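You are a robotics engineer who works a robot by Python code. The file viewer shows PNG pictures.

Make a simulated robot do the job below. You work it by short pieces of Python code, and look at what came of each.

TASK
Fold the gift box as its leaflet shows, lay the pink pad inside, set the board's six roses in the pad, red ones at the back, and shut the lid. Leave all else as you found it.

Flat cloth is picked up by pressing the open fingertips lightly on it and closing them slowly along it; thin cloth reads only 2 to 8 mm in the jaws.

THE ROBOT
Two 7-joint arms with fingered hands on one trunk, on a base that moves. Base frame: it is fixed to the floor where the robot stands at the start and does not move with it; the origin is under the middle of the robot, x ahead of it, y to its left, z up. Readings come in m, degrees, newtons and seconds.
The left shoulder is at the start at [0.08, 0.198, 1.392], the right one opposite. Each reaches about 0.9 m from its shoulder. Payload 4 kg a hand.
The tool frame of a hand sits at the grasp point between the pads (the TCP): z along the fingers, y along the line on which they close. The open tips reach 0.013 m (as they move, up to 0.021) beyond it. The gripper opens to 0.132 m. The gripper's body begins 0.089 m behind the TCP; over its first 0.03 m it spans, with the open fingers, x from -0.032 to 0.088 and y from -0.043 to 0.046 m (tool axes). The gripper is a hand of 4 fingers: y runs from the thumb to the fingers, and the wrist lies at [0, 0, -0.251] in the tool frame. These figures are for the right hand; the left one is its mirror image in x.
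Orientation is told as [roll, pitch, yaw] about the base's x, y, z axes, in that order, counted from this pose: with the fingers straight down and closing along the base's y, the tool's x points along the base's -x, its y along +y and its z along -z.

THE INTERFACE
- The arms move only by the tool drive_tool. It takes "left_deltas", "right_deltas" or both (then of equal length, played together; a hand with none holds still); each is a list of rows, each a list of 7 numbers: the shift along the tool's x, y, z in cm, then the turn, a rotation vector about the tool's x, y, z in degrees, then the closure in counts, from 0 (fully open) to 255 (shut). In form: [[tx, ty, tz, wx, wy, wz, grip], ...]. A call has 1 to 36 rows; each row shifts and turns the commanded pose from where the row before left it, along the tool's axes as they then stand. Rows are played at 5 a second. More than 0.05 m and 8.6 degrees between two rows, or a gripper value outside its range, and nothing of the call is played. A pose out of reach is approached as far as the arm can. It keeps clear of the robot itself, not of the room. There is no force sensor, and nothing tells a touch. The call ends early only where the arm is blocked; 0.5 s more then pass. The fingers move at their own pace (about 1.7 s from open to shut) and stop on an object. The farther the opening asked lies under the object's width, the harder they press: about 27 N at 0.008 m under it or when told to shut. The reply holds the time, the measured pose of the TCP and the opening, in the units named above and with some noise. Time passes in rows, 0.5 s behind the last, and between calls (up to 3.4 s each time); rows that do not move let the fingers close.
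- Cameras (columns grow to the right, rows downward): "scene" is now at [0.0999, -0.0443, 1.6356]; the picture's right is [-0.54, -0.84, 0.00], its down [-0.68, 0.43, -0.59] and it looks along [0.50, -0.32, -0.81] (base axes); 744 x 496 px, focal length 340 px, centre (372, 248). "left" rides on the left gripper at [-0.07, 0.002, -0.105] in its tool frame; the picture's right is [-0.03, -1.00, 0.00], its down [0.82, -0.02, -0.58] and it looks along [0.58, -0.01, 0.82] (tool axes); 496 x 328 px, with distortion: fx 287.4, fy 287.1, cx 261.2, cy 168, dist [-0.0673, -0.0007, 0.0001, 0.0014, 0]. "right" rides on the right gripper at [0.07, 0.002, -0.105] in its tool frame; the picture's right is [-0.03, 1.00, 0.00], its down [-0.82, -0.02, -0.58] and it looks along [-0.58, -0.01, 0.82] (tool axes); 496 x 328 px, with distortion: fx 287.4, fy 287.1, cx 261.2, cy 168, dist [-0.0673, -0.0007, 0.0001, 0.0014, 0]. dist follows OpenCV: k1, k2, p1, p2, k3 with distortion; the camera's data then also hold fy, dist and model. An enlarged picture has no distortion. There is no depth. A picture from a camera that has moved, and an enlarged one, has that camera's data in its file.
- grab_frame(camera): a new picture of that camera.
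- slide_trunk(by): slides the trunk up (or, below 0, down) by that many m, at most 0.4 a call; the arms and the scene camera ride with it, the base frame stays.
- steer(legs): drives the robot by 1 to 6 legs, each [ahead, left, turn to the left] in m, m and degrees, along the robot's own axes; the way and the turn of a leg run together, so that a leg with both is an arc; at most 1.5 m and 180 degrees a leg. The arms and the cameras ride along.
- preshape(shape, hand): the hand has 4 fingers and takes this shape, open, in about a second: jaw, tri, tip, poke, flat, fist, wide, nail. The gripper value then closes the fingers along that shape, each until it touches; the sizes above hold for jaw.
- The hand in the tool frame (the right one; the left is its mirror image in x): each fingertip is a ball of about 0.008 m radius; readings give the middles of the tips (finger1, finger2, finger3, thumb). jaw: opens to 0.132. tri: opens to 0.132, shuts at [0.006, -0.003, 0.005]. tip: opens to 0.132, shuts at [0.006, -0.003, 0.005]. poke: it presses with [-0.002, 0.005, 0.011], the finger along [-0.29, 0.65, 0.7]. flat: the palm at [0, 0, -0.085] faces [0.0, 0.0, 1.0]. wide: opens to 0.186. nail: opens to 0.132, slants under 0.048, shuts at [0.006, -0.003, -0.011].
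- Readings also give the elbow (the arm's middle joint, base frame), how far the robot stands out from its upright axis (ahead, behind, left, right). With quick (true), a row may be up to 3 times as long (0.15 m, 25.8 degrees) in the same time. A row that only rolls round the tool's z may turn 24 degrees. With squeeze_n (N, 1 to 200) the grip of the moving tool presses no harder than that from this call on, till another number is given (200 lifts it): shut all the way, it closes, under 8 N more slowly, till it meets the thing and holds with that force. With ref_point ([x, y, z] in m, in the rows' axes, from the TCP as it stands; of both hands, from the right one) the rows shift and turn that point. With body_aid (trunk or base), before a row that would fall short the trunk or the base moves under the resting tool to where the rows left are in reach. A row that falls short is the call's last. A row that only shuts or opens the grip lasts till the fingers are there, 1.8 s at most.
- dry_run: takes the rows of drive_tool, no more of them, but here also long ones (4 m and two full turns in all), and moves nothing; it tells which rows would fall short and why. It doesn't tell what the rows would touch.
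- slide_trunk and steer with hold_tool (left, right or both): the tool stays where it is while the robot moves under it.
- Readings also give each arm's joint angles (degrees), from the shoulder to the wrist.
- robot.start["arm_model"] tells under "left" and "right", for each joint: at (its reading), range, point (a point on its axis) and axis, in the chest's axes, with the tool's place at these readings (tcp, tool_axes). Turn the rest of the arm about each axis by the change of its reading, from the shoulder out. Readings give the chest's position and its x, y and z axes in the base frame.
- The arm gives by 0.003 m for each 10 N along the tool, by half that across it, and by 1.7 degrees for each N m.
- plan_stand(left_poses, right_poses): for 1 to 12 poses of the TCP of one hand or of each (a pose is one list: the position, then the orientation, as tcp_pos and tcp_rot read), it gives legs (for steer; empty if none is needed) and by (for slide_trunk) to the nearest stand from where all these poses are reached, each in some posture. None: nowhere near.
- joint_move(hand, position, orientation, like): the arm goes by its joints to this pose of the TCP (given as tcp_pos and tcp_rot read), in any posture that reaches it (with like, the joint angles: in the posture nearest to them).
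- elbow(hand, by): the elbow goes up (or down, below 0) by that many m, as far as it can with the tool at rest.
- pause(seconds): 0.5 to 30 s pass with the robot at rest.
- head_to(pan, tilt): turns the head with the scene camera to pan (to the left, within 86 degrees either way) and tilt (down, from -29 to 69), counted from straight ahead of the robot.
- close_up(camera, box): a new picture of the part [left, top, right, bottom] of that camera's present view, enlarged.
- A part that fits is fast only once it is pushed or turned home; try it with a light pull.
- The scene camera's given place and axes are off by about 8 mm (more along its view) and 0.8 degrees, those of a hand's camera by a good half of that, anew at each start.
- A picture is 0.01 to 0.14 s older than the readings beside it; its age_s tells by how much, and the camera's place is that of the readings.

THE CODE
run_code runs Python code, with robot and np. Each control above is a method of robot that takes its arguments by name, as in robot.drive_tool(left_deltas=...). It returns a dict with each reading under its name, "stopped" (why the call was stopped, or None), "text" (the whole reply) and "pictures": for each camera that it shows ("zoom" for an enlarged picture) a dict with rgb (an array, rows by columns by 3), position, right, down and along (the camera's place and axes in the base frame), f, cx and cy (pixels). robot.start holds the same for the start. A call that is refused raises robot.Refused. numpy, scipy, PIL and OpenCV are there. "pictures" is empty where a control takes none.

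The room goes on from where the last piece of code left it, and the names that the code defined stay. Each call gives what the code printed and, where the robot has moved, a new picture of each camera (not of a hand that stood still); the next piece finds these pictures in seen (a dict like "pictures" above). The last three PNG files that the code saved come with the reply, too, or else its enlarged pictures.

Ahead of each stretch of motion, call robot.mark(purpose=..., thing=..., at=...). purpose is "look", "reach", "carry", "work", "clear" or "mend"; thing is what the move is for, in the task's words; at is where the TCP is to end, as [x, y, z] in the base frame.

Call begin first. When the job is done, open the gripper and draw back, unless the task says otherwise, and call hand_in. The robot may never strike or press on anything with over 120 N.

Request:
begin()

```text
The code runs in /workdir/runs/start0.
time: 0.0
left_tcp_pos: [0.5269, -0.0413, 0.9327]
left_tcp_rot: [-0.1, 0.1, 0.0]
left_opening: 0.1318
left_shape: jaw
left_fingertips: [[-0.0176, 0.0737, 0.0045], [0.017, 0.0742, 0.0051], [0.0187, -0.0743, 0.0053], [-0.0181, -0.074, 0.0046]]
left_joint angles: [-28.0, 30.8, 0.7, 76.9, 126.8, 138.9, -115.1]
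left_elbow: [0.2611, 0.1018, 1.127]
right_tcp_pos: [0.3084, -0.342, 0.9682]
right_tcp_rot: [0.1, 0.0, 0.0]
right_opening: 0.1319
right_shape: jaw
right_fingertips: [[0.0179, 0.0739, 0.0054], [-0.0181, 0.0737, 0.0048], [-0.0179, -0.073, 0.0047], [0.0185, -0.0739, 0.0053]]
right_joint angles: [32.4, -42.2, 61.2, 96.4, 114.1, 154.9, -8.4]
right_elbow: [0.0571, -0.1839, 1.1219]
trunk travel left (down, up): [-0.802, 0.038]
robot x, y, heading: [-0.0002, 0.0018, -0.2]
stands out: [0.623, 0.275, 0.288, 0.424]
chest position: [0.0023, 0.0004, 1.392]
chest axes: [[1.0, 0.0, -0.0017], [0.0, 1.0, 0.0009], [0.0017, -0.0009, 1.0]]
head pan, tilt: [-32.5, 53.8]
at 0 s; pictures: scene, right, left
```

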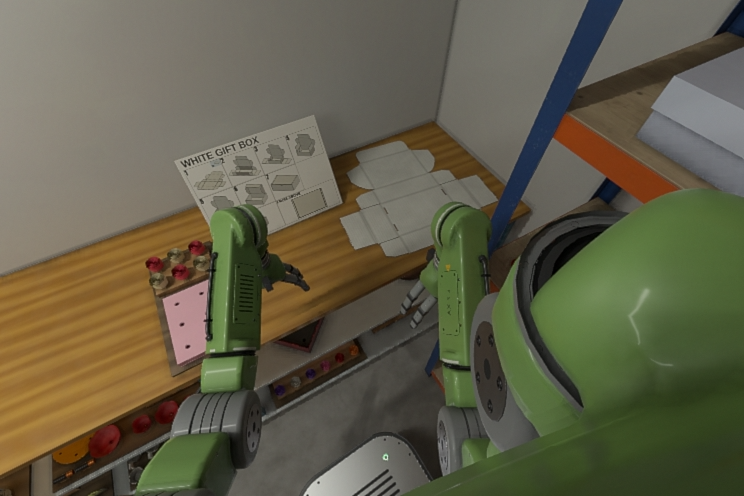

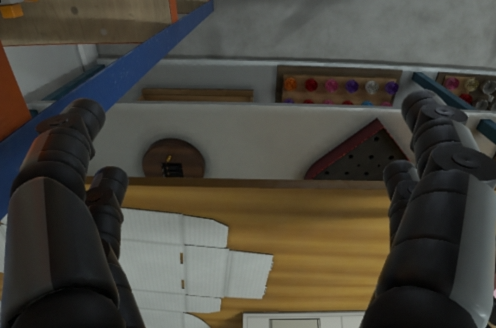

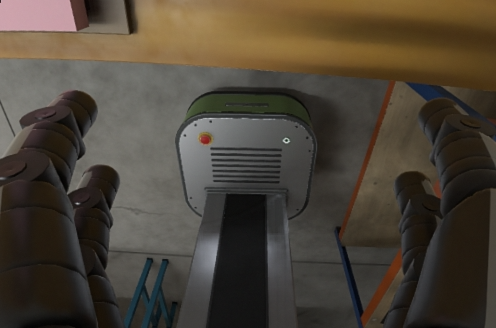

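```python
import numpy as np, json
from PIL import Image
s=robot.start
print({k:(v if k not in('pictures','text','arm_model') else '...') for k,v in s.items()})
print(s['arm_model'])
for k,p in s['pictures'].items():
    print(k,{a:b for a,b in p.items() if a!='rgb'})
a=robot.close_up(camera='scene',box=[170,110,350,240])
b=robot.close_up(camera='scene',box=[330,130,510,265])
c=robot.close_up(camera='scene',box=[120,230,300,380])
print({k:v for k,v in a['pictures']['zoom'].items() if k!='rgb'}, a['pictures']['zoom']['rgb'].shape)
```

```text
{'stopped': None, 'text': '...', 'time': 0.0, 'left_tcp_pos': [0.5269, -0.0413, 0.9327], 'left_tcp_rot': [-0.1, 0.1, 0.0], 'left_opening': 0.1318, 'left_shape': 'jaw', 'left_fingertips': [[-0.0176, 0.0737, 0.0045], [0.017, 0.0742, 0.0051], [0.0187, -0.0743, 0.0053], [-0.0181, -0.074, 0.0046]], 'left_joint angles': [-28.0, 30.8, 0.7, 76.9, 126.8, 138.9, -115.1], 'left_elbow': [0.2611, 0.1018, 1.127], 'right_tcp_pos': [0.3084, -0.342, 0.9682], 'right_tcp_rot': [0.1, 0.0, 0.0], 'right_opening': 0.1319, 'right_shape': 'jaw', 'right_fingertips': [[0.0179, 0.0739, 0.0054], [-0.0181, 0.0737, 0.0048], [-0.0179, -0.073, 0.0047], [0.0185, -0.0739, 0.0053]], 'right_joint angles': [32.4, -42.2, 61.2, 96.4, 114.1, 154.9, -8.4], 'right_elbow': [0.0571, -0.1839, 1.1219], 'trunk travel left (down, up)': [-0.802, 0.038], 'robot x, y, heading': [-0.0002, 0.0018, -0.2], 'stands out': [0.623, 0.275, 0.288, 0.424], 'chest position': [0.0023, 0.0004, 1.392], 'chest axes': [[1.0, 0.0, -0.0017], [0.0, 1.0, 0.0009], [0.0017, -0.0009, 1.0]], 'head pan, tilt': [-32.5, 53.8], 'pictures': '...', 'arm_model': '...'}
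{'left': {'at': [-28.02, 30.84, 0.69, 76.86, 126.83, 138.91, -115.15], 'range': [[-107.0, 107.0], [-66.0, 124.0], [-26.0, 95.0], [2.0, 147.0], [-164.0, 164.0], [-164.0, 164.0], [-172.0, 172.0]], 'point': [[0.0774, 0.1989, 0.1001], [0.0776, 0.1988, 0.0001], [0.1538, 0.1582, -0.1439], [0.2587, 0.1024, -0.268], [0.3505, 0.0536, -0.2712], [0.5242, -0.0388, -0.2054], [0.5244, -0.0389, -0.2754]], 'axis': [[-0.0017, 0.0009, 1.0], [-0.4697, -0.8828, 0.0], [-0.4697, -0.8828, 0.0], [-0.4697, -0.8828, 0.0], [-0.8372, 0.4454, -0.3173], [-0.3691, 0.7844, 0.4985], [-0.0023, 0.001, 1.0]], 'slides': [False, False, False, False, False, False, False], 'tcp': [0.5248, -0.0391, -0.4567], 'tool_axes': [[-1.0, 0.0, -0.0023], [0.0, 1.0, -0.001], [0.0023, -0.001, -1.0]]}, 'right': {'at': [32.42, -42.21, 61.24, 96.42, 114.06, 154.86, -8.36], 'range': [[-107.0, 107.0], [-66.0, 124.0], [-26.0, 95.0], [2.0, 147.0], [-164.0, 164.0], [-164.0, 164.0], [-172.0, 172.0]], 'point': [[0.0774, -0.1962, 0.1005], [0.0776, -0.1963, 0.0005], [-0.0175, -0.1359, -0.1242], [0.0578, -0.1836, -0.271], [0.1453, -0.2392, -0.2614], [0.3033, -0.3395, -0.1719], [0.3035, -0.3396, -0.2419]], 'axis': [[0.0017, -0.0009, -1.0], [-0.536, -0.8442, -0.0002], [-0.536, -0.8442, -0.0002], [-0.536, -0.8442, -0.0002], [0.7615, -0.4837, 0.4314], [0.8582, -0.1266, -0.4974], [0.003, -0.001, -1.0]], 'slides': [False, False, False, False, False, False, False], 'tcp': [0.304, -0.3398, -0.4232], 'tool_axes': [[-1.0, 0.0002, -0.003], [0.0002, 1.0, -0.001], [0.003, -0.001, -1.0]]}}
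scene {'position': array([ 0.0999, -0.0443,  1.6356]), 'right': array([-5.374e-01, -8.433e-01,  2.000e-04]), 'down': array([-0.6819,  0.4345, -0.5884]), 'along': array([ 0.4961, -0.3163, -0.8086]), 'f': 339.6, 'cx': 372.0, 'cy': 248.0, 'age_s': 0.019}
right {'position': array([ 0.2369, -0.3402,  1.072 ]), 'right': array([0.0254, 0.9997, 0.001 ]), 'down': array([ 0.8164, -0.0213,  0.5771]), 'along': array([ 0.5769, -0.0139, -0.8167]), 'f': 287.4, 'cx': 261.2, 'cy': 168.0, 'fy': 287.1, 'dist': array([-0.0673, -0.0007,  0.0001,  0.0014,  0.    ]), 'model': 'radial', 'age_s': 0.037}
left {'position': array([ 0.5967, -0.0389,  1.0383]), 'right': array([ 0.025 , -0.9997,  0.    ]), 'down': array([-0.8162, -0.0203,  0.5774]), 'along': array([-0.5771, -0.0144, -0.8165]), 'f': 287.4, 'cx': 261.2, 'cy': 168.0, 'fy': 287.1, 'dist': array([-0.0673, -0.0007,  0.0001,  0.0014,  0.    ]), 'model': 'radial', 'age_s': 0.03}
{'position': array([ 0.0999, -0.0443,  1.6356]), 'right': array([-5.374e-01, -8.433e-01,  2.000e-04]), 'down': array([-0.6819,  0.4345, -0.5884]), 'along': array([ 0.4961, -0.3163, -0.8086]), 'f': 1295.6, 'cx': 799.3, 'cy': 526.5, 'age_s': 0.019} (496, 744, 3)
at 0 s; pictures: 002_zoom.png, 003_zoom.png, 004_zoom.png
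```

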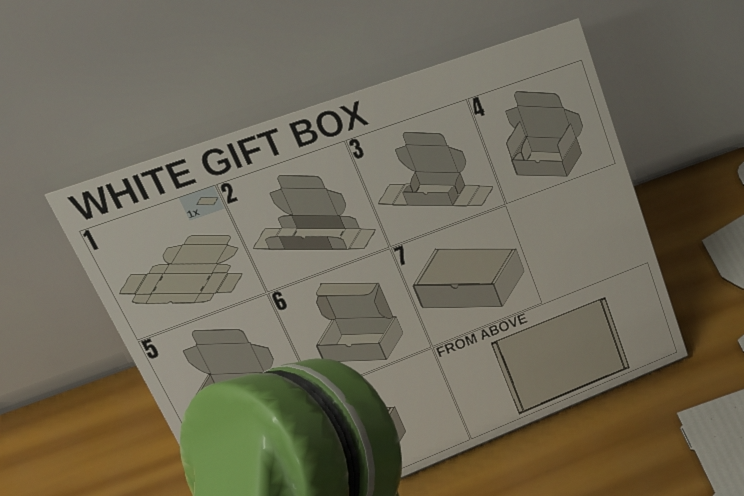

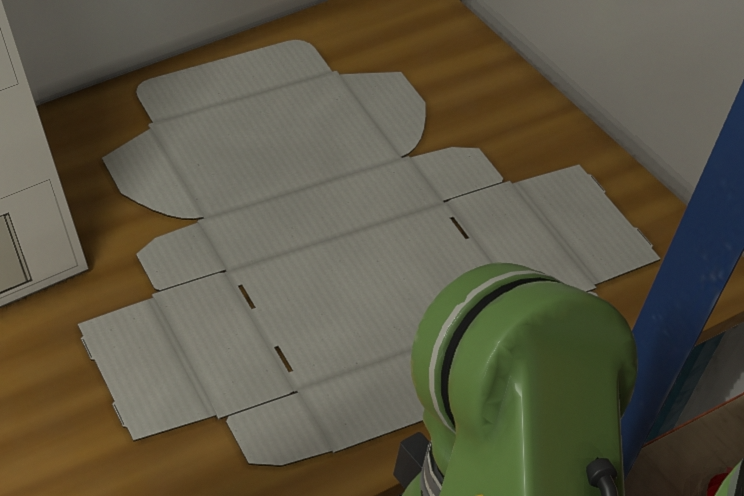

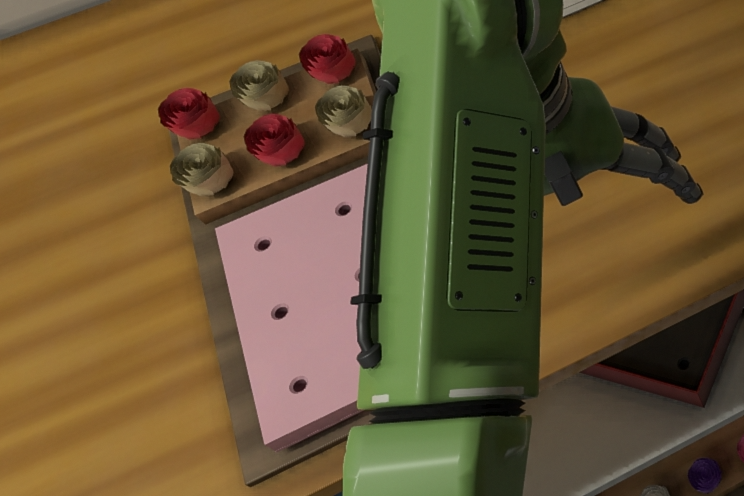

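```python
a=robot.close_up(camera='scene',box=[185,145,270,202])
b=robot.close_up(camera='scene',box=[250,122,335,180])
c=robot.close_up(camera='scene',box=[200,170,310,243])
```

```text
at 0 s; pictures: 005_zoom.png, 006_zoom.png, 007_zoom.png
```

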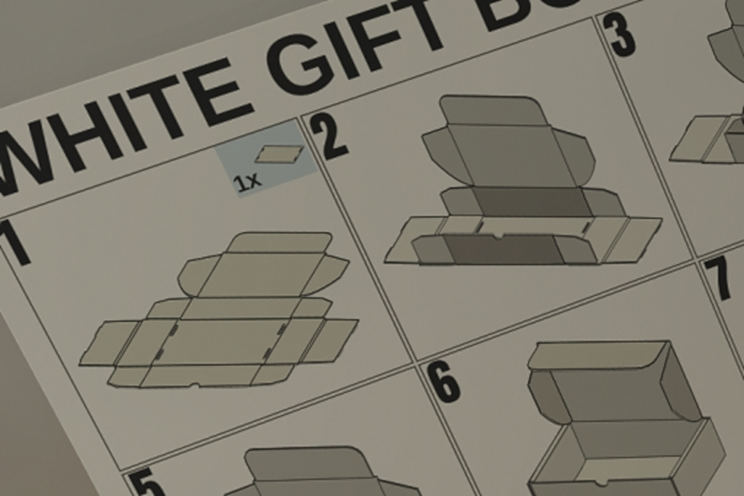

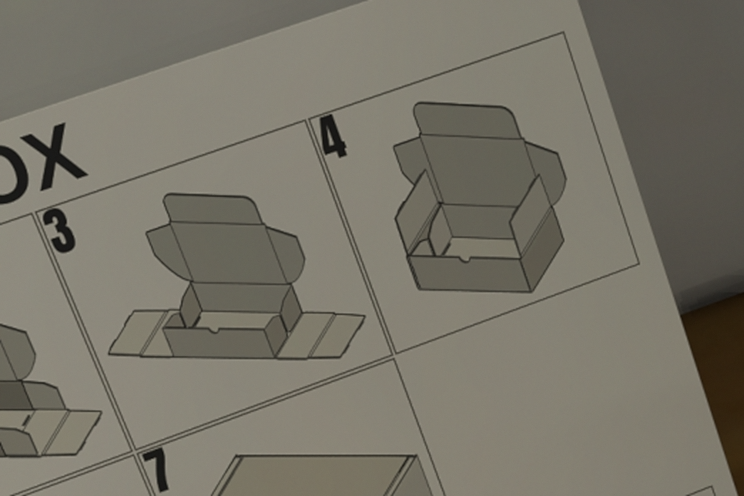

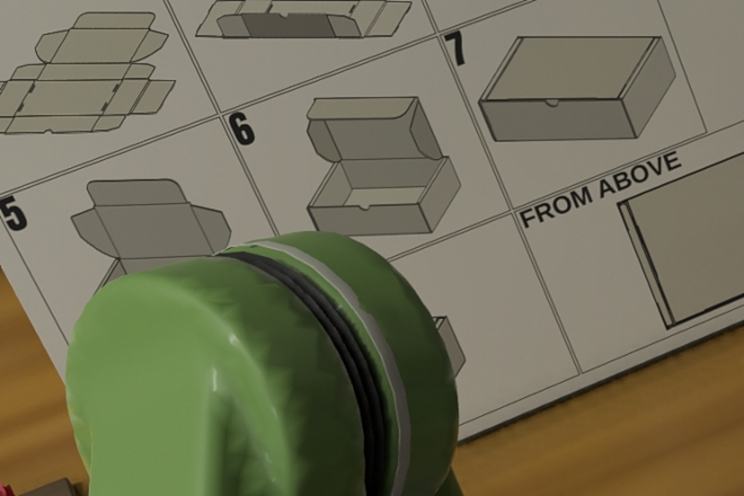

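```python
import cv2, pickle
def cam(p): return p
def ray(p,u,v):
    if 'dist' in p and p.get('dist') is not None:
        K=np.array([[p['f'],0,p['cx']],[0,p.get('fy',p['f']),p['cy']],[0,0,1]])
        x,y=cv2.undistortPoints(np.array([[[u,v]]],float),K,np.array(p['dist']))[0,0]
    else:
        x,y=(u-p['cx'])/p['f'],(v-p['cy'])/p['f']
    d=np.array(p['along'])+x*np.array(p['right'])+y*np.array(p['down'])
    return np.array(p['position']),d/np.linalg.norm(d)
def onz(p,u,v,z):
    o,d=ray(p,u,v); return o+d*(z-o[2])/d[2]
def onplane(p,u,v,pt,n):
    o,d=ray(p,u,v); n=np.array(n,float); return o+d*((np.array(pt)-o)@n)/(d@n)
def proj(p,X):
    X=np.atleast_2d(np.array(X,float))-np.array(p['position'])
    c=np.stack([X@p['right'],X@p['down'],X@p['along']],1)
    x=c[:,0]/c[:,2]; y=c[:,1]/c[:,2]
    if 'dist' in p and p.get('dist') is not None:
        k1,k2,p1,p2,k3=p['dist']; r2=x*x+y*y
        rad=1+k1*r2+k2*r2*r2+k3*r2**3
        x,y=x*rad+2*p1*x*y+p2*(r2+2*x*x), y*rad+p1*(r2+2*y*y)+2*p2*x*y
    return np.stack([p['f']*x+p['cx'],p.get('fy',p['f'])*y+p['cy']],1)
def tri(*obs):
    A=np.zeros((3,3));b=np.zeros(3);R=[]
    for p,u,v in obs:
        o,d=ray(p,u,v);M=np.eye(3)-np.outer(d,d);A+=M;b+=M@o;R.append((o,M))
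    X=np.linalg.solve(A,b)
    return X,[float(np.linalg.norm(M@(X-o))) for o,M in R]
def zoom(c,box): return robot.close_up(camera=c,box=box)['pictures']['zoom']
np.set_printoptions(precision=4,suppress=True,linewidth=150)
zr=zoom('right',[100,195,300,328])
zs1=zoom('scene',[335,180,425,260])
zs2=zoom('scene',[335,135,515,262])
```

```text
at 0 s; pictures: 008_zoom.png, 009_zoom.png, 010_zoom.png
```

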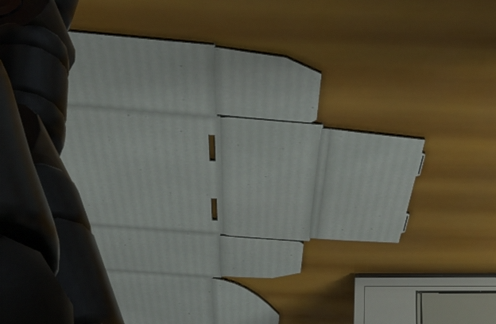

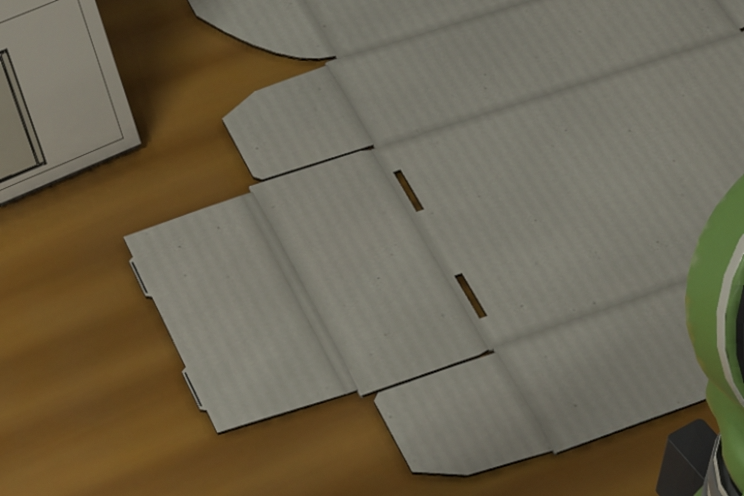

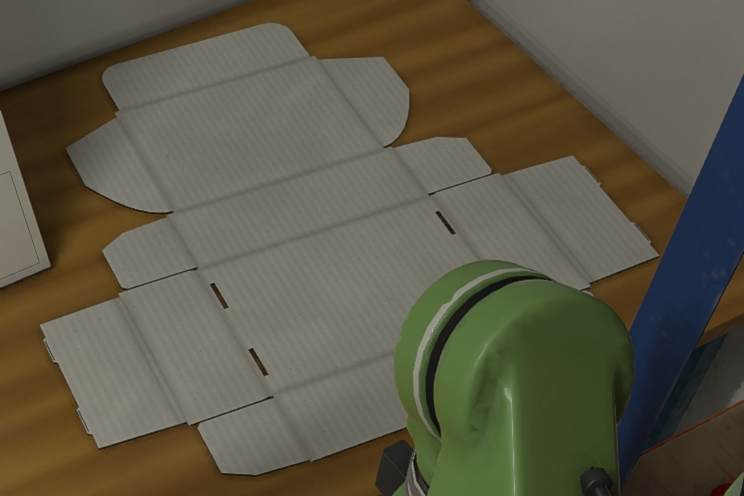

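```python
for n,a,b in [('wingF',(425,139),(219,432)),('wingB',(399,242),(124,237)),('slotF',(212,148),(471,296)),('slotB',(214,209),(408,190)),('fw',(215,45),(555,453)),('ear',(321,73),(413,472))]:
    print(n,tri((zr,*a),(zs1,*b)))
```

```text
wingF (array([ 0.6605, -0.3349,  0.7503]), [0.007588820142743329, 0.007588820142743326])
wingB (array([ 0.805 , -0.3588,  0.7491]), [0.007493545178854709, 0.007493545178854611])
slotF (array([ 0.6756, -0.5038,  0.74  ]), [0.005027833954609453, 0.005027833954609529])
slotB (array([ 0.7591, -0.5179,  0.7403]), [0.005193478695858067, 0.005193478695858196])
fw (array([ 0.5675, -0.4824,  0.7353]), [0.005263294546267818, 0.005263294546267863])
ear (array([ 0.5907, -0.4087,  0.7441]), [0.00642743071337441, 0.00642743071337443])
at 0 s; pictures: none, as the robot has not moved
```

```python
sc=robot.start['pictures']['scene']
Z=0.745
pts={'wingL_F':(99,447),'wingL_B':(41,325),'sideL_F':(188,425),'sideL_B':(119,294),'baseFL':(273,398),'baseBL':(198,268),'baseBR':(429,195),'sideR_B':(499,174),'wingR_B':(573,155),'wingR_F':(658,257),'sideR_F':(590,288),
'backTL':(170,213),'backTR':(392,148),'lidTL':(117,112),'lidTR':(314,57),'tuckL':(103,72),'tuckR':(285,24),'lidwingL':(66,149),'lidwingL2':(84,185),'lidwingR':(384,57),'lidwingR2':(409,92),'earBL':(103,249),'earBL2':(123,289),'earFL':(198,426),'earFL2':(221,473),'frontTL':(311,461),'earBR':(491,174),'leaf':(50,266)}
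for k,v in pts.items(): print(k,onz(zs2,*v,Z))
for k,v in {'tableBR':(436,122),'tableFR':(531,211),'tablefront':(330,313),'tablefront2':(0,474),'back':(0,277),'boardFL':(173,377),'boardBL':(147,266),'leafL':(215,240)}.items(): print(k,onz(sc,*v,Z))
# top-down rectification
def topdown(p,z,x0,x1,y0,y1,res=0.001):
    xs=np.arange(x1,x0,-res); ys=np.arange(y1,y0,-res)
    XX,YY=np.meshgrid(xs,ys,indexing='ij')
    uv=proj(p,np.stack([XX.ravel(),YY.ravel(),np.full(XX.size,z)],1)).astype(np.float32)
    im=cv2.remap(p['rgb'],uv[:,0].reshape(XX.shape),uv[:,1].reshape(XX.shape),cv2.INTER_LINEAR)
    return im
def grid(im,x0,x1,y0,y1,res,step=0.1):
    im=im.copy()
    for x in np.arange(np.ceil(x0/step)*step,x1,step):
        r=int(round((x1-x)/res)); cv2.line(im,(0,r),(im.shape[1],r),(0,255,255),1); cv2.putText(im,'%.2f'%x,(2,r-2),0,0.4,(0,255,255),1)
    for y in np.arange(np.ceil(y0/step)*step,y1,step):
        c=int(round((y1-y)/res)); cv2.line(im,(c,0),(c,im.shape[0]),(0,255,255),1); cv2.putText(im,'%.2f'%y,(c+2,12),0,0.4,(0,255,255),1)
    return im
Image.fromarray(grid(topdown(sc,Z,0.2,1.3,-1.3,0.7,0.002),0.2,1.3,-1.3,0.7,0.002)).save('td.png')
```

```text
wingL_F [ 0.6707 -0.3435  0.745 ]
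wingL_B [ 0.813  -0.3685  0.745 ]
sideL_F [ 0.6502 -0.418   0.745 ]
sideL_B [ 0.8074 -0.4461  0.745 ]
baseFL [ 0.6354 -0.4946  0.745 ]
baseBL [ 0.7959 -0.5239  0.745 ]
baseBR [ 0.7568 -0.7637  0.745 ]
sideR_B [ 0.743  -0.8398  0.745 ]
wingR_B [ 0.7245 -0.9192  0.745 ]
wingR_F [ 0.5792 -0.8901  0.745 ]
sideR_F [ 0.5842 -0.8101  0.745 ]
backTL [ 0.8698 -0.5407  0.745 ]
backTR [ 0.8284 -0.7751  0.745 ]
lidTL [ 1.0206 -0.5735  0.745 ]
lidTR [ 0.9839 -0.7938  0.745 ]
tuckL [ 1.0821 -0.5939  0.745 ]
tuckR [ 1.0456 -0.8005  0.745 ]
lidwingL [ 1.0004 -0.5023  0.745 ]
lidwingL2 [ 0.9467 -0.4913  0.745 ]
lidwingR [ 0.9443 -0.8559  0.745 ]
lidwingR2 [ 0.8859 -0.8427  0.745 ]
earBL [ 0.8634 -0.4628  0.745 ]
earBL2 [ 0.8107 -0.4523  0.745 ]
earFL [ 0.6448 -0.4245  0.745 ]
earFL2 [ 0.5948 -0.414   0.745 ]
frontTL [ 0.565  -0.4831  0.745 ]
earBR [ 0.7472 -0.8332  0.745 ]
leaf [ 0.8711 -0.4106  0.745 ]
tableBR [ 1.0774 -1.0046  0.745 ]
tableFR [ 0.4813 -0.9517  0.745 ]
tablefront [ 0.5176 -0.1689  0.745 ]
tablefront2 [0.568  0.6209 0.745 ]
back [1.1641 0.6239 0.745 ]
boardFL [0.5761 0.2516 0.745 ]
boardBL [0.9651 0.2372 0.745 ]
leafL [0.9522 0.0267 0.745 ]
at 0 s; pictures: td.png
```

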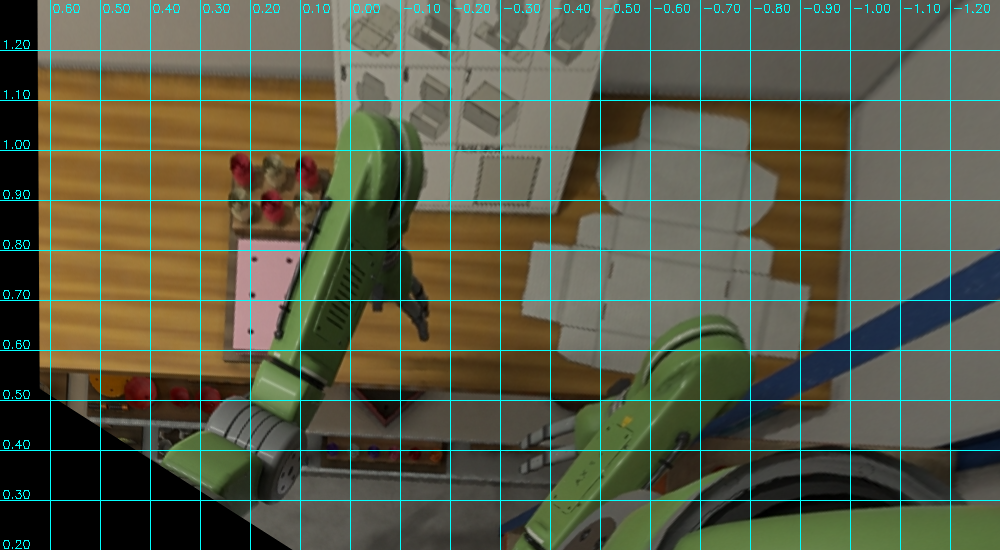

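```python
robot.mark(purpose='look',thing='room beside the gift box blank',at=[0.3084,-0.342,0.9682])
r=robot.head_to(pan=-65,tilt=45)
print(r['text'])
sc2=robot.grab_frame(camera='scene')['pictures']['scene']
print({k:v for k,v in sc2.items() if k!='rgb'})
```

```text
time: 1.4
left_tcp_pos: [0.5272, -0.0417, 0.9329]
left_tcp_rot: [0.0, 0.1, 0.0]
left_opening: 0.1318
left_shape: jaw
left_fingertips: [[-0.0176, 0.0737, 0.0045], [0.017, 0.0742, 0.0051], [0.0187, -0.0743, 0.0053], [-0.0181, -0.074, 0.0046]]
left_joint angles: [-28.0, 31.0, 0.7, 76.7, 126.8, 139.0, -115.2]
left_elbow: [0.2611, 0.1018, 1.127]
right_tcp_pos: [0.3086, -0.3423, 0.9685]
right_tcp_rot: [0.2, 0.1, 0.0]
right_opening: 0.1319
right_shape: jaw
right_fingertips: [[0.0179, 0.0739, 0.0054], [-0.0181, 0.0737, 0.0048], [-0.0179, -0.073, 0.0047], [0.0185, -0.0739, 0.0053]]
right_joint angles: [32.5, -42.2, 61.5, 96.1, 113.9, 155.0, -8.5]
right_elbow: [0.0571, -0.1839, 1.1219]
trunk travel left (down, up): [-0.802, 0.038]
robot x, y, heading: [-0.0002, 0.0018, -0.2]
stands out: [0.623, 0.275, 0.288, 0.425]
chest position: [0.0024, 0.0004, 1.392]
chest axes: [[1.0, 0.0, -0.0018], [0.0, 1.0, 0.0009], [0.0018, -0.0009, 1.0]]
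head pan, tilt: [-65.0, 44.9]
{'position': array([ 0.0706, -0.082 ,  1.6488]), 'right': array([-0.906 , -0.4233,  0.0012]), 'down': array([-0.3001,  0.6403, -0.7071]), 'along': array([ 0.2985, -0.641 , -0.7071]), 'f': 339.6, 'cx': 372.0, 'cy': 248.0, 'age_s': 0.037}
at 1 s; pictures: scene
```

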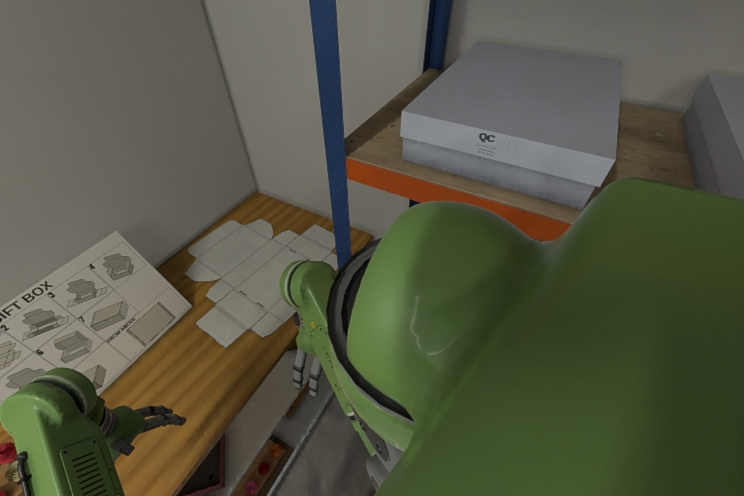

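```python
rc=robot.start['pictures']['right']; lc=robot.start['pictures']['left']
print(onz(rc,212,8,0),onz(sc,429,373,0))
def bearing(p,u,v):
    o,d=ray(p,u,v); return o[:2],d[:2]/np.linalg.norm(d[:2])
def x2(a,b):
    t=np.linalg.solve(np.stack([a[1],-b[1]],1),b[0]-a[0]); return a[0]+t[0]*a[1]
print(x2(bearing(rc,100,75),bearing(sc,545,98)), x2(bearing(rc,100,102),bearing(sc,567,105)))
print(bearing(rc,100,75),bearing(rc,100,102),bearing(sc,545,98),bearing(sc,567,105),bearing(sc2,322,120),bearing(sc2,343,120))
# shelf front edge
for uv in [(347,157),(560,225)]:
    o,d=ray(sc2,*uv); print(o+d*(-0.5-o[1])/d[1])
for uv in [(393,82),(338,245)]: print(onz(lc,*uv,0.1))
for uv in [(177,130),(316,130),(247,95)]: print(onz(lc,*uv,0.25))
for uv in [(380,433),(305,492),(440,480)]: print(onz(sc,*uv,0.25))
```

```text
[ 0.3359 -0.5063  0.    ] [ 0.3471 -0.5196  0.    ]
[0.0259 0.0883] [ 0.2618 -0.3797]
(array([ 0.2369, -0.3402]), array([ 0.4418, -0.8971])) (array([ 0.2369, -0.3402]), array([ 0.5328, -0.8463])) (array([ 0.0999, -0.0443]), array([ 0.4874, -0.8732])) (array([ 0.0999, -0.0443]), array([ 0.4347, -0.9006])) (array([ 0.0706, -0.082 ]), array([ 0.5535, -0.8328])) (array([ 0.0706, -0.082 ]), array([ 0.5003, -0.8658]))
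[ 0.309  -0.5     1.3719]
[-0.0125 -0.5     1.3492]
[ 0.2981 -0.4882  0.1   ]
[-0.5278 -0.45    0.1   ]
[0.1771 0.2114 0.25  ]
[ 0.1872 -0.2179  0.25  ]
[ 0.2943 -0.0058  0.25  ]
[ 0.2373 -0.1664  0.25  ]
[0.2261 0.1383 0.25  ]
[ 0.0114 -0.2599  0.25  ]
at 1 s; pictures: none, as the robot has not moved
```

```python
z1=zoom('left',[30,80,150,200])
z2=zoom('scene',[100,390,200,456])
z3=zoom('right',[215,220,285,305])
```

```text
at 1 s; pictures: 014_zoom.png, 015_zoom.png, 016_zoom.png
```

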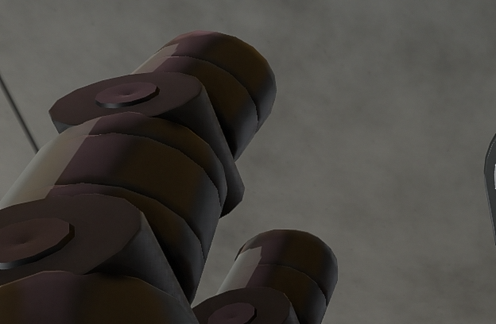

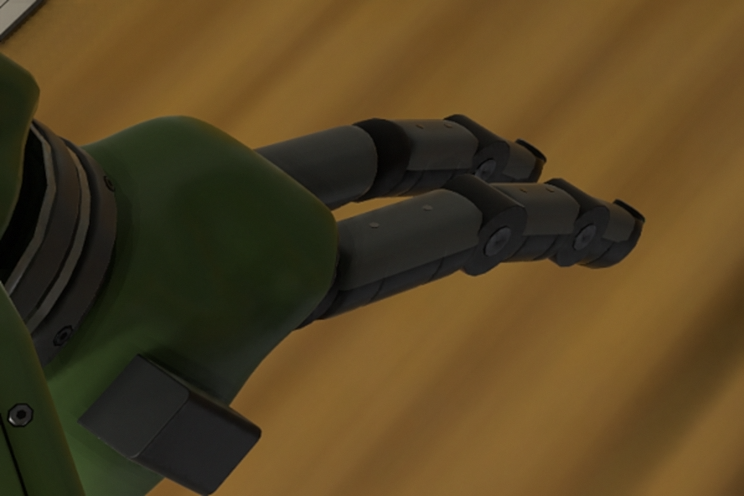

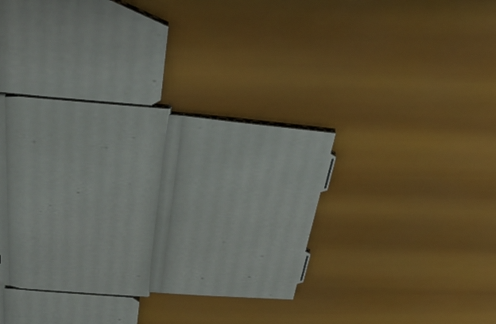

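```python
X,e=tri((lc,286,140),(sc,386,457)); print('light',X,e)
zb=X[2]
for uv in [(177,130),(316,130),(247,112),(200,116),(295,116),(222,190),(270,192)]: print(onz(lc,*uv,zb))
# table edge from the left cam & right cam
for uv in [(5,57),(250,63),(490,80)]: print('L edge',onz(lc,*uv,0.745))
for uv in [(100,186),(250,188),(380,190),(130,178),(380,181)]: print('R edge',onz(rc,*uv,0.745))
# shelf edges: scene vs right
def line_tri(p1,a1,b1,p2,a2):
    o,d1=ray(p1,*a1);_,d2=ray(p1,*b1);n=np.cross(d1,d2)
    return onplane(p2,*a2,o,n)
print('table edge',line_tri(sc,(200,381),(420,268),lc,(250,63)),line_tri(sc,(200,381),(420,268),lc,(10,57)))
print('red tray corner',tri((sc,311,352),(rc,378,119)))
print('lower rose',tri((sc,355,351),(rc,291,85)))
print('board corner',tri((sc,173,377),(lc,130,34)))
Image.fromarray(np.vstack([lc['rgb'],rc['rgb']])).resize((992,1312)).save('a.png')
```

```text
light [ 0.1625 -0.1336  0.2727] [0.008080920849881403, 0.008080920849881396]
[0.1892 0.2042 0.2727]
[ 0.199  -0.2128  0.2727]
[ 0.2519 -0.0066  0.2727]
[0.2364 0.1302 0.2727]
[ 0.2428 -0.1457  0.2727]
[-0.041   0.0808  0.2727]
[-0.0457 -0.0854  0.2727]
L edge [0.525  0.2279 0.745 ]
L edge [ 0.5179 -0.0296  0.745 ]
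L edge [ 0.5113 -0.2864  0.745 ]
R edge [ 0.4945 -0.5876  0.745 ]
R edge [ 0.5034 -0.3631  0.745 ]
R edge [ 0.5127 -0.1698  0.745 ]
R edge [ 0.4807 -0.5367  0.745 ]
R edge [ 0.4956 -0.1735  0.745 ]
table edge [ 0.5186 -0.0297  0.7479] [0.5267 0.2152 0.7526]
red tray corner (array([ 0.5392, -0.0794,  0.4752]), [0.010581446537364408, 0.010581446537364363])
lower rose (array([ 0.5575, -0.2532,  0.177 ]), [0.009189227980119218, 0.009189227980119062])
board corner (array([0.5494, 0.1691, 0.7483]), [0.07797284697746364, 0.0779728469774635])
at 1 s; pictures: a.png
```

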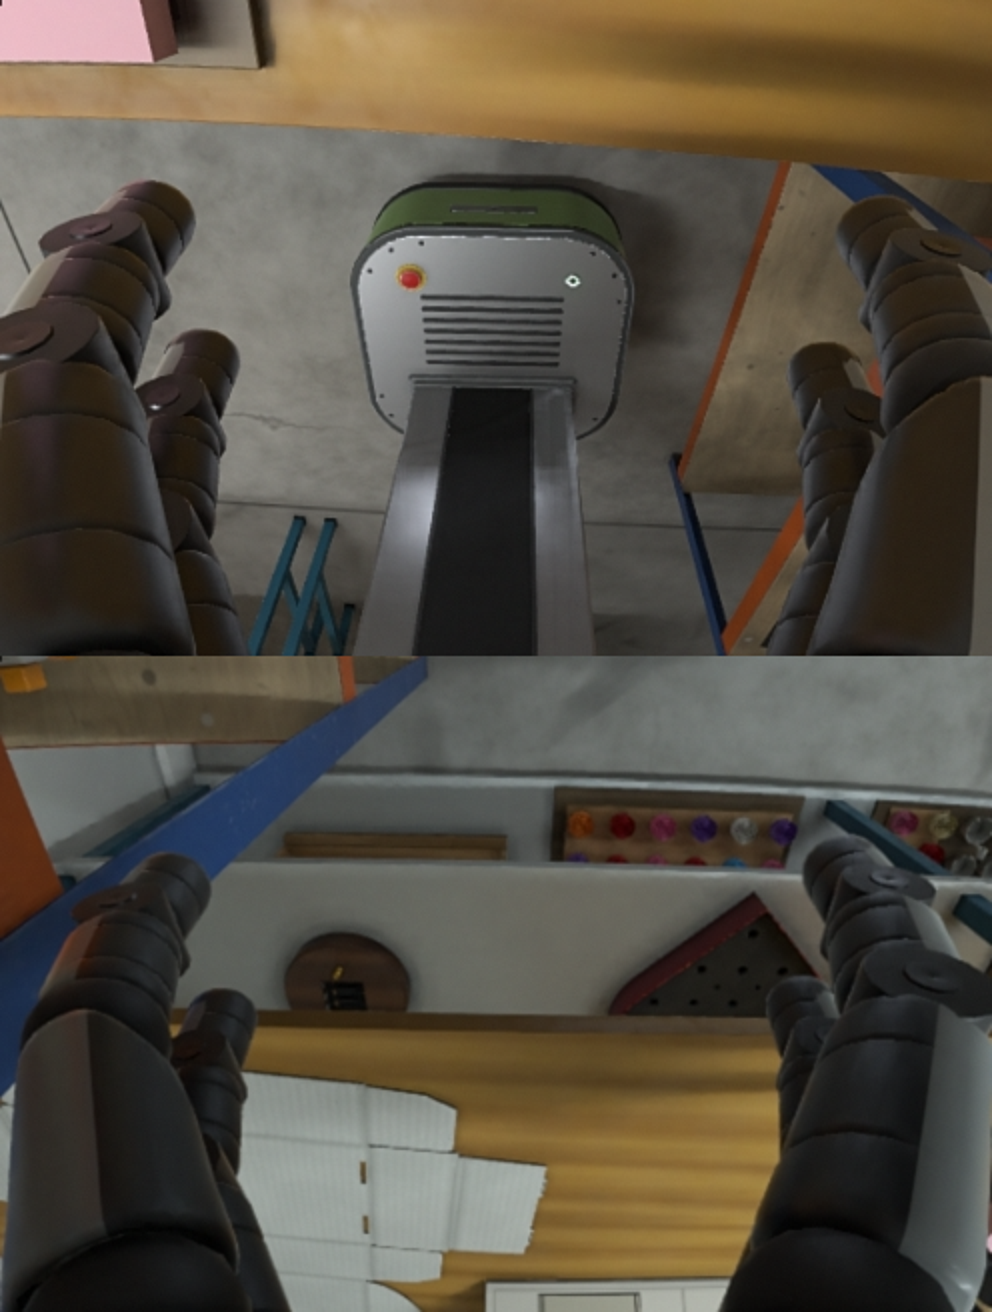

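```python
from scipy.spatial.transform import Rotation as Rot, Slerp
from scipy.optimize import least_squares
AM=robot.start['arm_model']
R0=np.diag([-1.,1,-1])
def rpy2R(r): return Rot.from_euler('xyz',r,degrees=True).as_matrix()@R0
def R2rpy(R): return Rot.from_matrix(R@R0).as_euler('xyz',degrees=True)
def Rz(a): return Rot.from_euler('z',a,degrees=True).as_matrix()
def Rax(ax,a): ax=np.array(ax,float); return Rot.from_rotvec(ax/np.linalg.norm(ax)*np.radians(a)).as_matrix()
def unit(v): v=np.array(v,float); return v/np.linalg.norm(v)
def Rzy(z,y):
    z=unit(z); y=np.array(y,float); y=unit(y-z*(y@z)); return np.stack([np.cross(y,z),y,z],1)
def rodr(a,t):
    K=np.array([[0,-a[2],a[1]],[a[2],0,-a[0]],[-a[1],a[0],0]]); return np.eye(3)+np.sin(t)*K+(1-np.cos(t))*K@K
_M={h:dict(at=np.array(AM[h]['at']),pt=np.array(AM[h]['point']),ax=np.array([unit(a) for a in AM[h]['axis']]),tcp=np.array(AM[h]['tcp']),R=Rot.from_matrix(np.array(AM[h]['tool_axes']).T).as_matrix(),rng=np.array(AM[h]['range'])) for h in('left','right')}
def fk(h,q,chest):
    m=_M[h]; R=np.eye(3); t=np.zeros(3); P=[]
    for i in range(7):
        P.append(R@m['pt'][i]+t)
        Ri=rodr(m['ax'][i],np.radians(q[i]-m['at'][i])); t=t+R@(m['pt'][i]-Ri@m['pt'][i]); R=R@Ri
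    c,Rc=chest
    return c+Rc@(R@m['tcp']+t), Rc@R@m['R'], np.array([c+Rc@p for p in P])
def chest_of(r): return np.array(r['chest position']),np.array(r['chest axes']).T
def mkchest(x,y,hd,z): return np.array([x,y,z]),Rz(hd)
def ik(h,p,R,chest,q0,w=0.002):
    m=_M[h]; q0=np.clip(np.array(q0,float),m['rng'][:,0]+1.01,m['rng'][:,1]-1.01)
    def f(q):
        a,B,_=fk(h,q,chest)
        return np.r_[(a-p)*100,Rot.from_matrix(R.T@B).as_rotvec()*30,(q-q0)*w]
    s=least_squares(f,q0,bounds=(m['rng'][:,0]+1,m['rng'][:,1]-1),max_nfev=60)
    e=f(s.x); return s.x,np.linalg.norm(e[:3])/100,np.degrees(np.linalg.norm(e[3:6])/30)
for h in('left','right'):
    a,B,P=fk(h,r[h+'_joint angles'],chest_of(r)); print(a,r[h+'_tcp_pos'],R2rpy(B)); print(P)
S={'last':r}
CMD={h:[np.array(r[h+'_tcp_pos']),rpy2R(r[h+'_tcp_rot']),0] for h in('left','right')}
def meas(h,r=None):
    r=r or S['last']; return np.array(r[h+'_tcp_pos']),rpy2R(r[h+'_tcp_rot'])
def sync(h): CMD[h][0],CMD[h][1]=meas(h)
def show(r):
    S['last']=r
    print('t',r.get('time'),'stopped:',r.get('stopped'),'base',r.get('robot x, y, heading'),'chest z',r['chest position'][2])
    for h in('left','right'):
        p,R=meas(h,r)
        print(' ',h,p,r[h+'_tcp_rot'],'open',r[h+'_opening'],'| err mm',np.round((p-CMD[h][0])*1000,1),'deg %.1f'%np.degrees(Rot.from_matrix(CMD[h][1].T@R).magnitude()),'q',r[h+'_joint angles'])
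    return r
def torows(start,poses):
    p,R=start[0],start[1]; rows=[]
    for (p2,R2,g) in poses:
        t=R.T@(np.array(p2)-p)*100; w=np.degrees(Rot.from_matrix(R.T@R2).as_rotvec())
        rows.append([float(x) for x in np.r_[t,w]]+[float(np.clip(g,0,255))]); p,R=np.array(p2),R2
    return rows
def seg(a,b,n=None,v=0.04,w=8.0):
    ang=np.degrees(Rot.from_matrix(a[1].T@b[1]).magnitude()); d=np.linalg.norm(np.array(b[0])-a[0])
    if n is None: n=max(1,int(np.ceil(max(d/v,ang/w))))
    sl=Slerp([0,1],Rot.from_matrix([a[1],b[1]]))
    return [(np.array(a[0])+(np.array(b[0])-a[0])*k/n,sl(k/n).as_matrix(),a[2]+(b[2]-a[2])*k/n) for k in range(1,n+1)]
def drive(left=None,right=None,**kw):
    n=max(len(left or []),len(right or [])); P={}
    for h,x in(('left',left),('right',right)):
        if x: P[h]=list(x)+[x[-1]]*(n-len(x))
    for i in range(0,n,36):
        args={h+'_deltas':torows(CMD[h],P[h][i:i+36]) for h in P}
        r=robot.drive_tool(**args,**kw)
        for h in P: CMD[h]=list(P[h][i:i+36][-1])
        show(r)
        if r['stopped']: print(r['text']); break
    return r
def dry(left=None,right=None):
    args={h+'_deltas':torows(CMD[h],x) for h,x in(('left',left),('right',right)) if x}
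    d=robot.dry_run(**args); print(d['text'][:1500]); return d
```

```text
[ 0.5269 -0.0385  0.935 ] [0.5272, -0.0417, 0.9329] [-0.0184  0.0197  0.0245]
[[ 0.08    0.1992  1.4921]
 [ 0.08    0.1992  1.3921]
 [ 0.1563  0.1586  1.2482]
 [ 0.2613  0.1027  1.1242]
 [ 0.3531  0.054   1.1208]
 [ 0.527  -0.0384  1.1863]
 [ 0.527  -0.0385  1.1163]]
[ 0.3057 -0.3397  0.9681] [0.3086, -0.3423, 0.9685] [ 0.0189  0.0331 -0.0901]
[[ 0.08   -0.1959  1.4922]
 [ 0.08   -0.1959  1.3922]
 [-0.0152 -0.1353  1.2677]
 [ 0.0603 -0.1833  1.1211]
 [ 0.1478 -0.239   1.1304]
 [ 0.3059 -0.3397  1.2194]
 [ 0.3058 -0.3397  1.1494]]
at 1 s; pictures: none, as the robot has not moved
```

```python
Z=0.745
cF=onz(zs2,273,398,Z);cB=onz(zs2,198,268,Z);cR=onz(zs2,429,195,Z)
vv=unit(onz(zs2,41,325,Z)-onz(zs2,573,155,Z)); yaw0=np.degrees(np.arctan2(vv[1],vv[0]))-90
C0=(cF+cR)/2; print(yaw0,C0)
for k,v in pts.items(): print(k,(Rz(-yaw0)@(onz(zs2,*v,Z)-C0))[:2])
print('leaflet foot',[onz(sc,*uv,Z) for uv in[(343,203),(300,220),(270,233)]],onz(zr,355,277,Z))
print('post by left cam',line_tri(sc,(545,98),(492,225),lc,(430,88)),line_tri(sc,(567,105),(505,235),lc,(430,97)))
```

```text
-9.126679271713613 [ 0.6961 -0.6292  0.745 ]
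wingL_F [-0.0703  0.2781]
wingL_B [0.0741 0.2759]
sideL_F [-0.0788  0.2012]
sideL_B [0.0809 0.1984]
baseFL [-0.0813  0.1232]
baseBL [0.0819 0.1197]
baseBR [ 0.0813 -0.1232]
sideR_B [ 0.0797 -0.2005]
wingR_B [ 0.0741 -0.2819]
wingR_F [-0.074  -0.2761]
sideR_F [-0.0817 -0.1964]
backTL [0.1575 0.1149]
backTR [ 0.1538 -0.1231]
lidTL [0.3116 0.1064]
lidTR [ 0.3103 -0.1168]
tuckL [0.3756 0.0961]
tuckR [ 0.3723 -0.1137]
lidwingL [0.2804 0.1736]
lidwingL2 [0.2256 0.1759]
lidwingR [ 0.281  -0.1845]
lidwingR2 [ 0.2213 -0.1807]
earBL [0.1389 0.1908]
earBL2 [0.0851 0.1928]
earFL [-0.0831  0.194 ]
earFL2 [-0.1341  0.1964]
frontTL [-0.1526  0.1234]
earBR [ 0.0828 -0.1933]
leaf [0.1381 0.2436]
leaflet foot [array([ 0.8707, -0.4122,  0.745 ]), array([ 0.8805, -0.2474,  0.745 ]), array([ 0.8824, -0.1378,  0.745 ])] [ 0.8626 -0.3961  0.745 ]
post by left cam [ 0.3426 -0.5135  0.2771] [ 0.3121 -0.5304  0.265 ]
at 1 s; pictures: none, as the robot has not moved
```

```python
from scipy import ndimage
half=[(-0.155,0),(-0.155,0.123),(-0.153,0.17),(-0.134,0.196),(-0.082,0.2),(-0.074,0.283),(0.074,0.283),(0.082,0.2),(0.139,0.194),(0.156,0.17),(0.158,0.118),(0.19,0.16),(0.225,0.18),(0.281,0.181),(0.311,0.112),(0.36,0.108),(0.375,0.09),(0.375,0)]
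def outline(half):
    P=np.array(half+[(u,-v) for u,v in half[::-1]]); out=[]
    for a,b in zip(P,np.roll(P,-1,0)):
        n=max(1,int(np.linalg.norm(b-a)/0.008)); out+=[a+(b-a)*k/n for k in range(n)]
    return np.array(out)
res=0.004; gx=np.arange(-0.1,1.5,res); gy=np.arange(-1.4,0.6,res); GX,GY=np.meshgrid(gx,gy,indexing='ij')
occ=((GX>0.865+0.04*(GY+0.405))&(GY>-0.405-0.04*(GX-0.865))&(GY<0.05))|((GX<0.355)&(GY<-0.485))|(GY<-0.96-0.05*(GX-0.5))|(GX>1.1)|((GX>0.56)&(GY>0.05))
sd=(ndimage.distance_transform_edt(~occ)-ndimage.distance_transform_edt(occ))*res
def clear(O,cx,cy,yw):
    Q=O@Rz(yw)[:2,:2].T
    ix=np.clip(np.round((np.asarray(cx)[...,None]+Q[:,0]+0.1)/res).astype(int),0,len(gx)-1); iy=np.clip(np.round((np.asarray(cy)[...,None]+Q[:,1]+1.4)/res).astype(int),0,len(gy)-1)
    return sd[ix,iy].min(-1)
cxs=np.arange(0.46,0.72,0.005); cys=np.arange(-0.66,-0.1,0.005); yws=np.arange(10,-100,-2.)
CX,CY=np.meshgrid(cxs,cys,indexing='ij')
for name,hf in(('flat',half),('front up',[(-0.09,0),(-0.09,0.2)]+half[5:])):
    O=outline(hf); CL=np.array([clear(O,CX,CY,y) for y in yws])
    st=(np.argmin(abs(yws+10)),np.argmin(abs(cxs-0.67)),np.argmin(abs(cys+0.62))); go=(np.argmin(abs(yws+92)),np.argmin(abs(cxs-0.54)),np.argmin(abs(cys+0.26)))
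    for th in np.arange(0.04,-0.03,-0.002):
        lab,_=ndimage.label(CL>th)
        if lab[st] and lab[st]==lab[go]: break
    print(name,'bottleneck',th,CL[st],CL[go])
    for j in range(0,len(cys),6):
        m=np.where(lab[:,:,j]==lab[st],CL[:,:,j],-1); k=np.unravel_index(m.argmax(),m.shape); print('  y %.3f best x %.3f yaw %.0f cl %.3f'%(cys[j],cxs[k[1]],yws[k[0]],m.max()))
```

```text
flat bottleneck -0.008000000000000042 0.044 -0.008
  y -0.660 best x 0.695 yaw -2 cl 0.027
  y -0.630 best x 0.665 yaw -4 cl 0.053
  y -0.600 best x 0.620 yaw -14 cl 0.076
  y -0.570 best x 0.615 yaw -18 cl 0.064
  y -0.540 best x 0.610 yaw -22 cl 0.052
  y -0.510 best x 0.610 yaw -26 cl 0.044
  y -0.480 best x 0.610 yaw -32 cl 0.036
  y -0.450 best x 0.605 yaw -36 cl 0.028
  y -0.420 best x 0.605 yaw -40 cl 0.016
  y -0.390 best x 0.570 yaw -90 cl 0.016
  y -0.360 best x 0.560 yaw -84 cl 0.020
  y -0.330 best x 0.550 yaw -80 cl 0.027
  y -0.300 best x 0.545 yaw -74 cl 0.036
  y -0.270 best x 0.530 yaw -70 cl 0.048
  y -0.240 best x 0.520 yaw -66 cl 0.064
  y -0.210 best x 0.520 yaw -72 cl 0.064
  y -0.180 best x 0.520 yaw -78 cl 0.048
  y -0.150 best x 0.525 yaw -90 cl 0.048
  y -0.120 best x 0.490 yaw -92 cl 0.020
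front up bottleneck -0.008000000000000042 0.044 -0.008
  y -0.660 best x 0.695 yaw -2 cl 0.027
  y -0.630 best x 0.665 yaw -4 cl 0.053
  y -0.600 best x 0.610 yaw -14 cl 0.076
  y -0.570 best x 0.605 yaw -22 cl 0.072
  y -0.540 best x 0.600 yaw -24 cl 0.064
  y -0.510 best x 0.600 yaw -28 cl 0.048
  y -0.480 best x 0.605 yaw -32 cl 0.040
  y -0.450 best x 0.465 yaw 10 cl 0.028
  y -0.420 best x 0.460 yaw 10 cl 0.028
  y -0.390 best x 0.460 yaw 8 cl 0.028
  y -0.360 best x 0.460 yaw 4 cl 0.028
  y -0.330 best x 0.460 yaw 4 cl 0.028
  y -0.300 best x 0.545 yaw -74 cl 0.036
  y -0.270 best x 0.530 yaw -70 cl 0.048
  y -0.240 best x 0.520 yaw -66 cl 0.064
  y -0.210 best x 0.505 yaw -66 cl 0.079
  y -0.180 best x 0.515 yaw -72 cl 0.068
  y -0.150 best x 0.520 yaw -76 cl 0.060
  y -0.120 best x 0.520 yaw -88 cl 0.072
at 1 s; pictures: none, as the robot has not moved
```

```python
POST=np.array([0.33,-0.51])
def segdist2(P,a,b):
    d=b-a;t=np.clip((P-a)@d/(d@d+1e-12),0,1);return np.linalg.norm(a+t*d-P)
def chk(h,poses,chest=None,q0=None,every=1,quiet=False):
    chest=chest or chest_of(S['last']); q=np.array(q0 if q0 is not None else S['last'][h+'_joint angles'],float); out=[]
    for i,(p,R,g) in enumerate(poses):
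        qn,ep,er=ik(h,np.array(p),R,chest,q); dq=np.abs(qn-q).max(); q=qn
        a,B,P=fk(h,q,chest); pts_=np.vstack([P,a])
        dp=min(segdist2(POST,pts_[k,:2],pts_[k+1,:2]) for k in range(len(pts_)-1))
        mg=np.minimum(q-_M[h]['rng'][:,0],_M[h]['rng'][:,1]-q).min()
        out.append((q,ep,er,dp,mg,dq,P))
        if not quiet and (i%every==0 or i==len(poses)-1 or ep>0.002): print(i,np.round(p,3),'q',np.round(q).astype(int),'e %.1fmm %.1f'%(ep*1000,er),'post %.3f dq %.0f'%(dp,dq),'elbow',np.round(P[3],2),'wr',np.round(P[5],2))
    return out
# best path through the gap
O=outline(half); CL=np.array([clear(O,CX,CY,y) for y in yws])
for yw in range(-10,-96,-6):
    k=np.argmin(abs(yws-yw)); row=[]
    for cy in(-0.6,-0.54,-0.48,-0.44,-0.40,-0.36,-0.32,-0.28,-0.24,-0.2):
        j=np.argmin(abs(cys-cy)); m=CL[k,:,j].copy(); m[cxs<0.53]=-1; row.append('%.3f/%3d'%(cxs[m.argmax()],m.max()*1000))
    print(yw,' '.join(row))
```

```text
-10 0.595/ 59 0.545/ 12 0.540/  8 0.530/-16 0.530/-40 0.530/-48 0.530/-48 0.530/-48 0.530/-44 0.530/-44
-16 0.620/ 76 0.580/ 29 0.545/ -4 0.540/ -8 0.530/-20 0.530/-40 0.530/-48 0.530/-48 0.530/-48 0.530/-44
-22 0.625/ 68 0.610/ 52 0.560/  4 0.545/-16 0.545/-16 0.530/-20 0.530/-44 0.530/-44 0.530/-44 0.530/-44
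-28 0.615/ 48 0.615/ 48 0.590/ 24 0.565/ -8 0.545/-20 0.545/-12 0.530/-24 0.530/-36 0.530/-36 0.530/-36
-34 0.610/ 36 0.610/ 36 0.610/ 34 0.585/ 12 0.565/-12 0.550/-24 0.550/-24 0.530/-20 0.530/-28 0.530/-28
-40 0.620/ 25 0.610/ 20 0.610/ 20 0.610/ 20 0.590/ -4 0.575/-20 0.550/-20 0.540/ -4 0.530/-12 0.530/-16
-46 0.630/ 22 0.610/  4 0.610/  4 0.610/  4 0.610/  4 0.600/-12 0.555/-16 0.540/ -4 0.530/ 16 0.530/  4
-52 0.640/ 17 0.620/ -4 0.610/-16 0.610/-16 0.610/-16 0.605/ -4 0.575/ -4 0.545/ -4 0.530/ 16 0.530/ 20
-58 0.645/  8 0.625/-12 0.610/-24 0.610/-24 0.605/-16 0.595/ -8 0.585/  4 0.565/  8 0.530/ 36 0.530/ 32
-64 0.655/ -4 0.630/-12 0.620/-24 0.605/-28 0.590/-24 0.590/-12 0.580/ -4 0.530/ 16 0.530/ 52 0.530/ 40
-70 0.695/-12 0.630/-16 0.620/-24 0.605/-24 0.595/-24 0.590/-16 0.530/ -4 0.530/ 40 0.530/ 55 0.530/ 52
-76 0.655/-16 0.640/ -8 0.615/-24 0.605/-24 0.595/-24 0.530/-16 0.545/ 28 0.540/ 40 0.530/ 48 0.530/ 52
-82 0.695/-16 0.665/ 20 0.615/-24 0.610/-24 0.600/-24 0.550/ 16 0.550/ 24 0.540/ 40 0.540/ 40 0.535/ 40
-88 0.655/-12 0.655/ 16 0.625/-12 0.610/-28 0.550/ -4 0.565/ 20 0.555/ 26 0.555/ 28 0.555/ 32 0.555/ 32
-94 0.710/ -8 0.655/ 16 0.650/  8 0.580/-16 0.570/ 12 0.570/ 12 0.570/ 16 0.570/ 16 0.570/ 16 0.565/ 23
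at 1 s; pictures: none, as the robot has not moved
```

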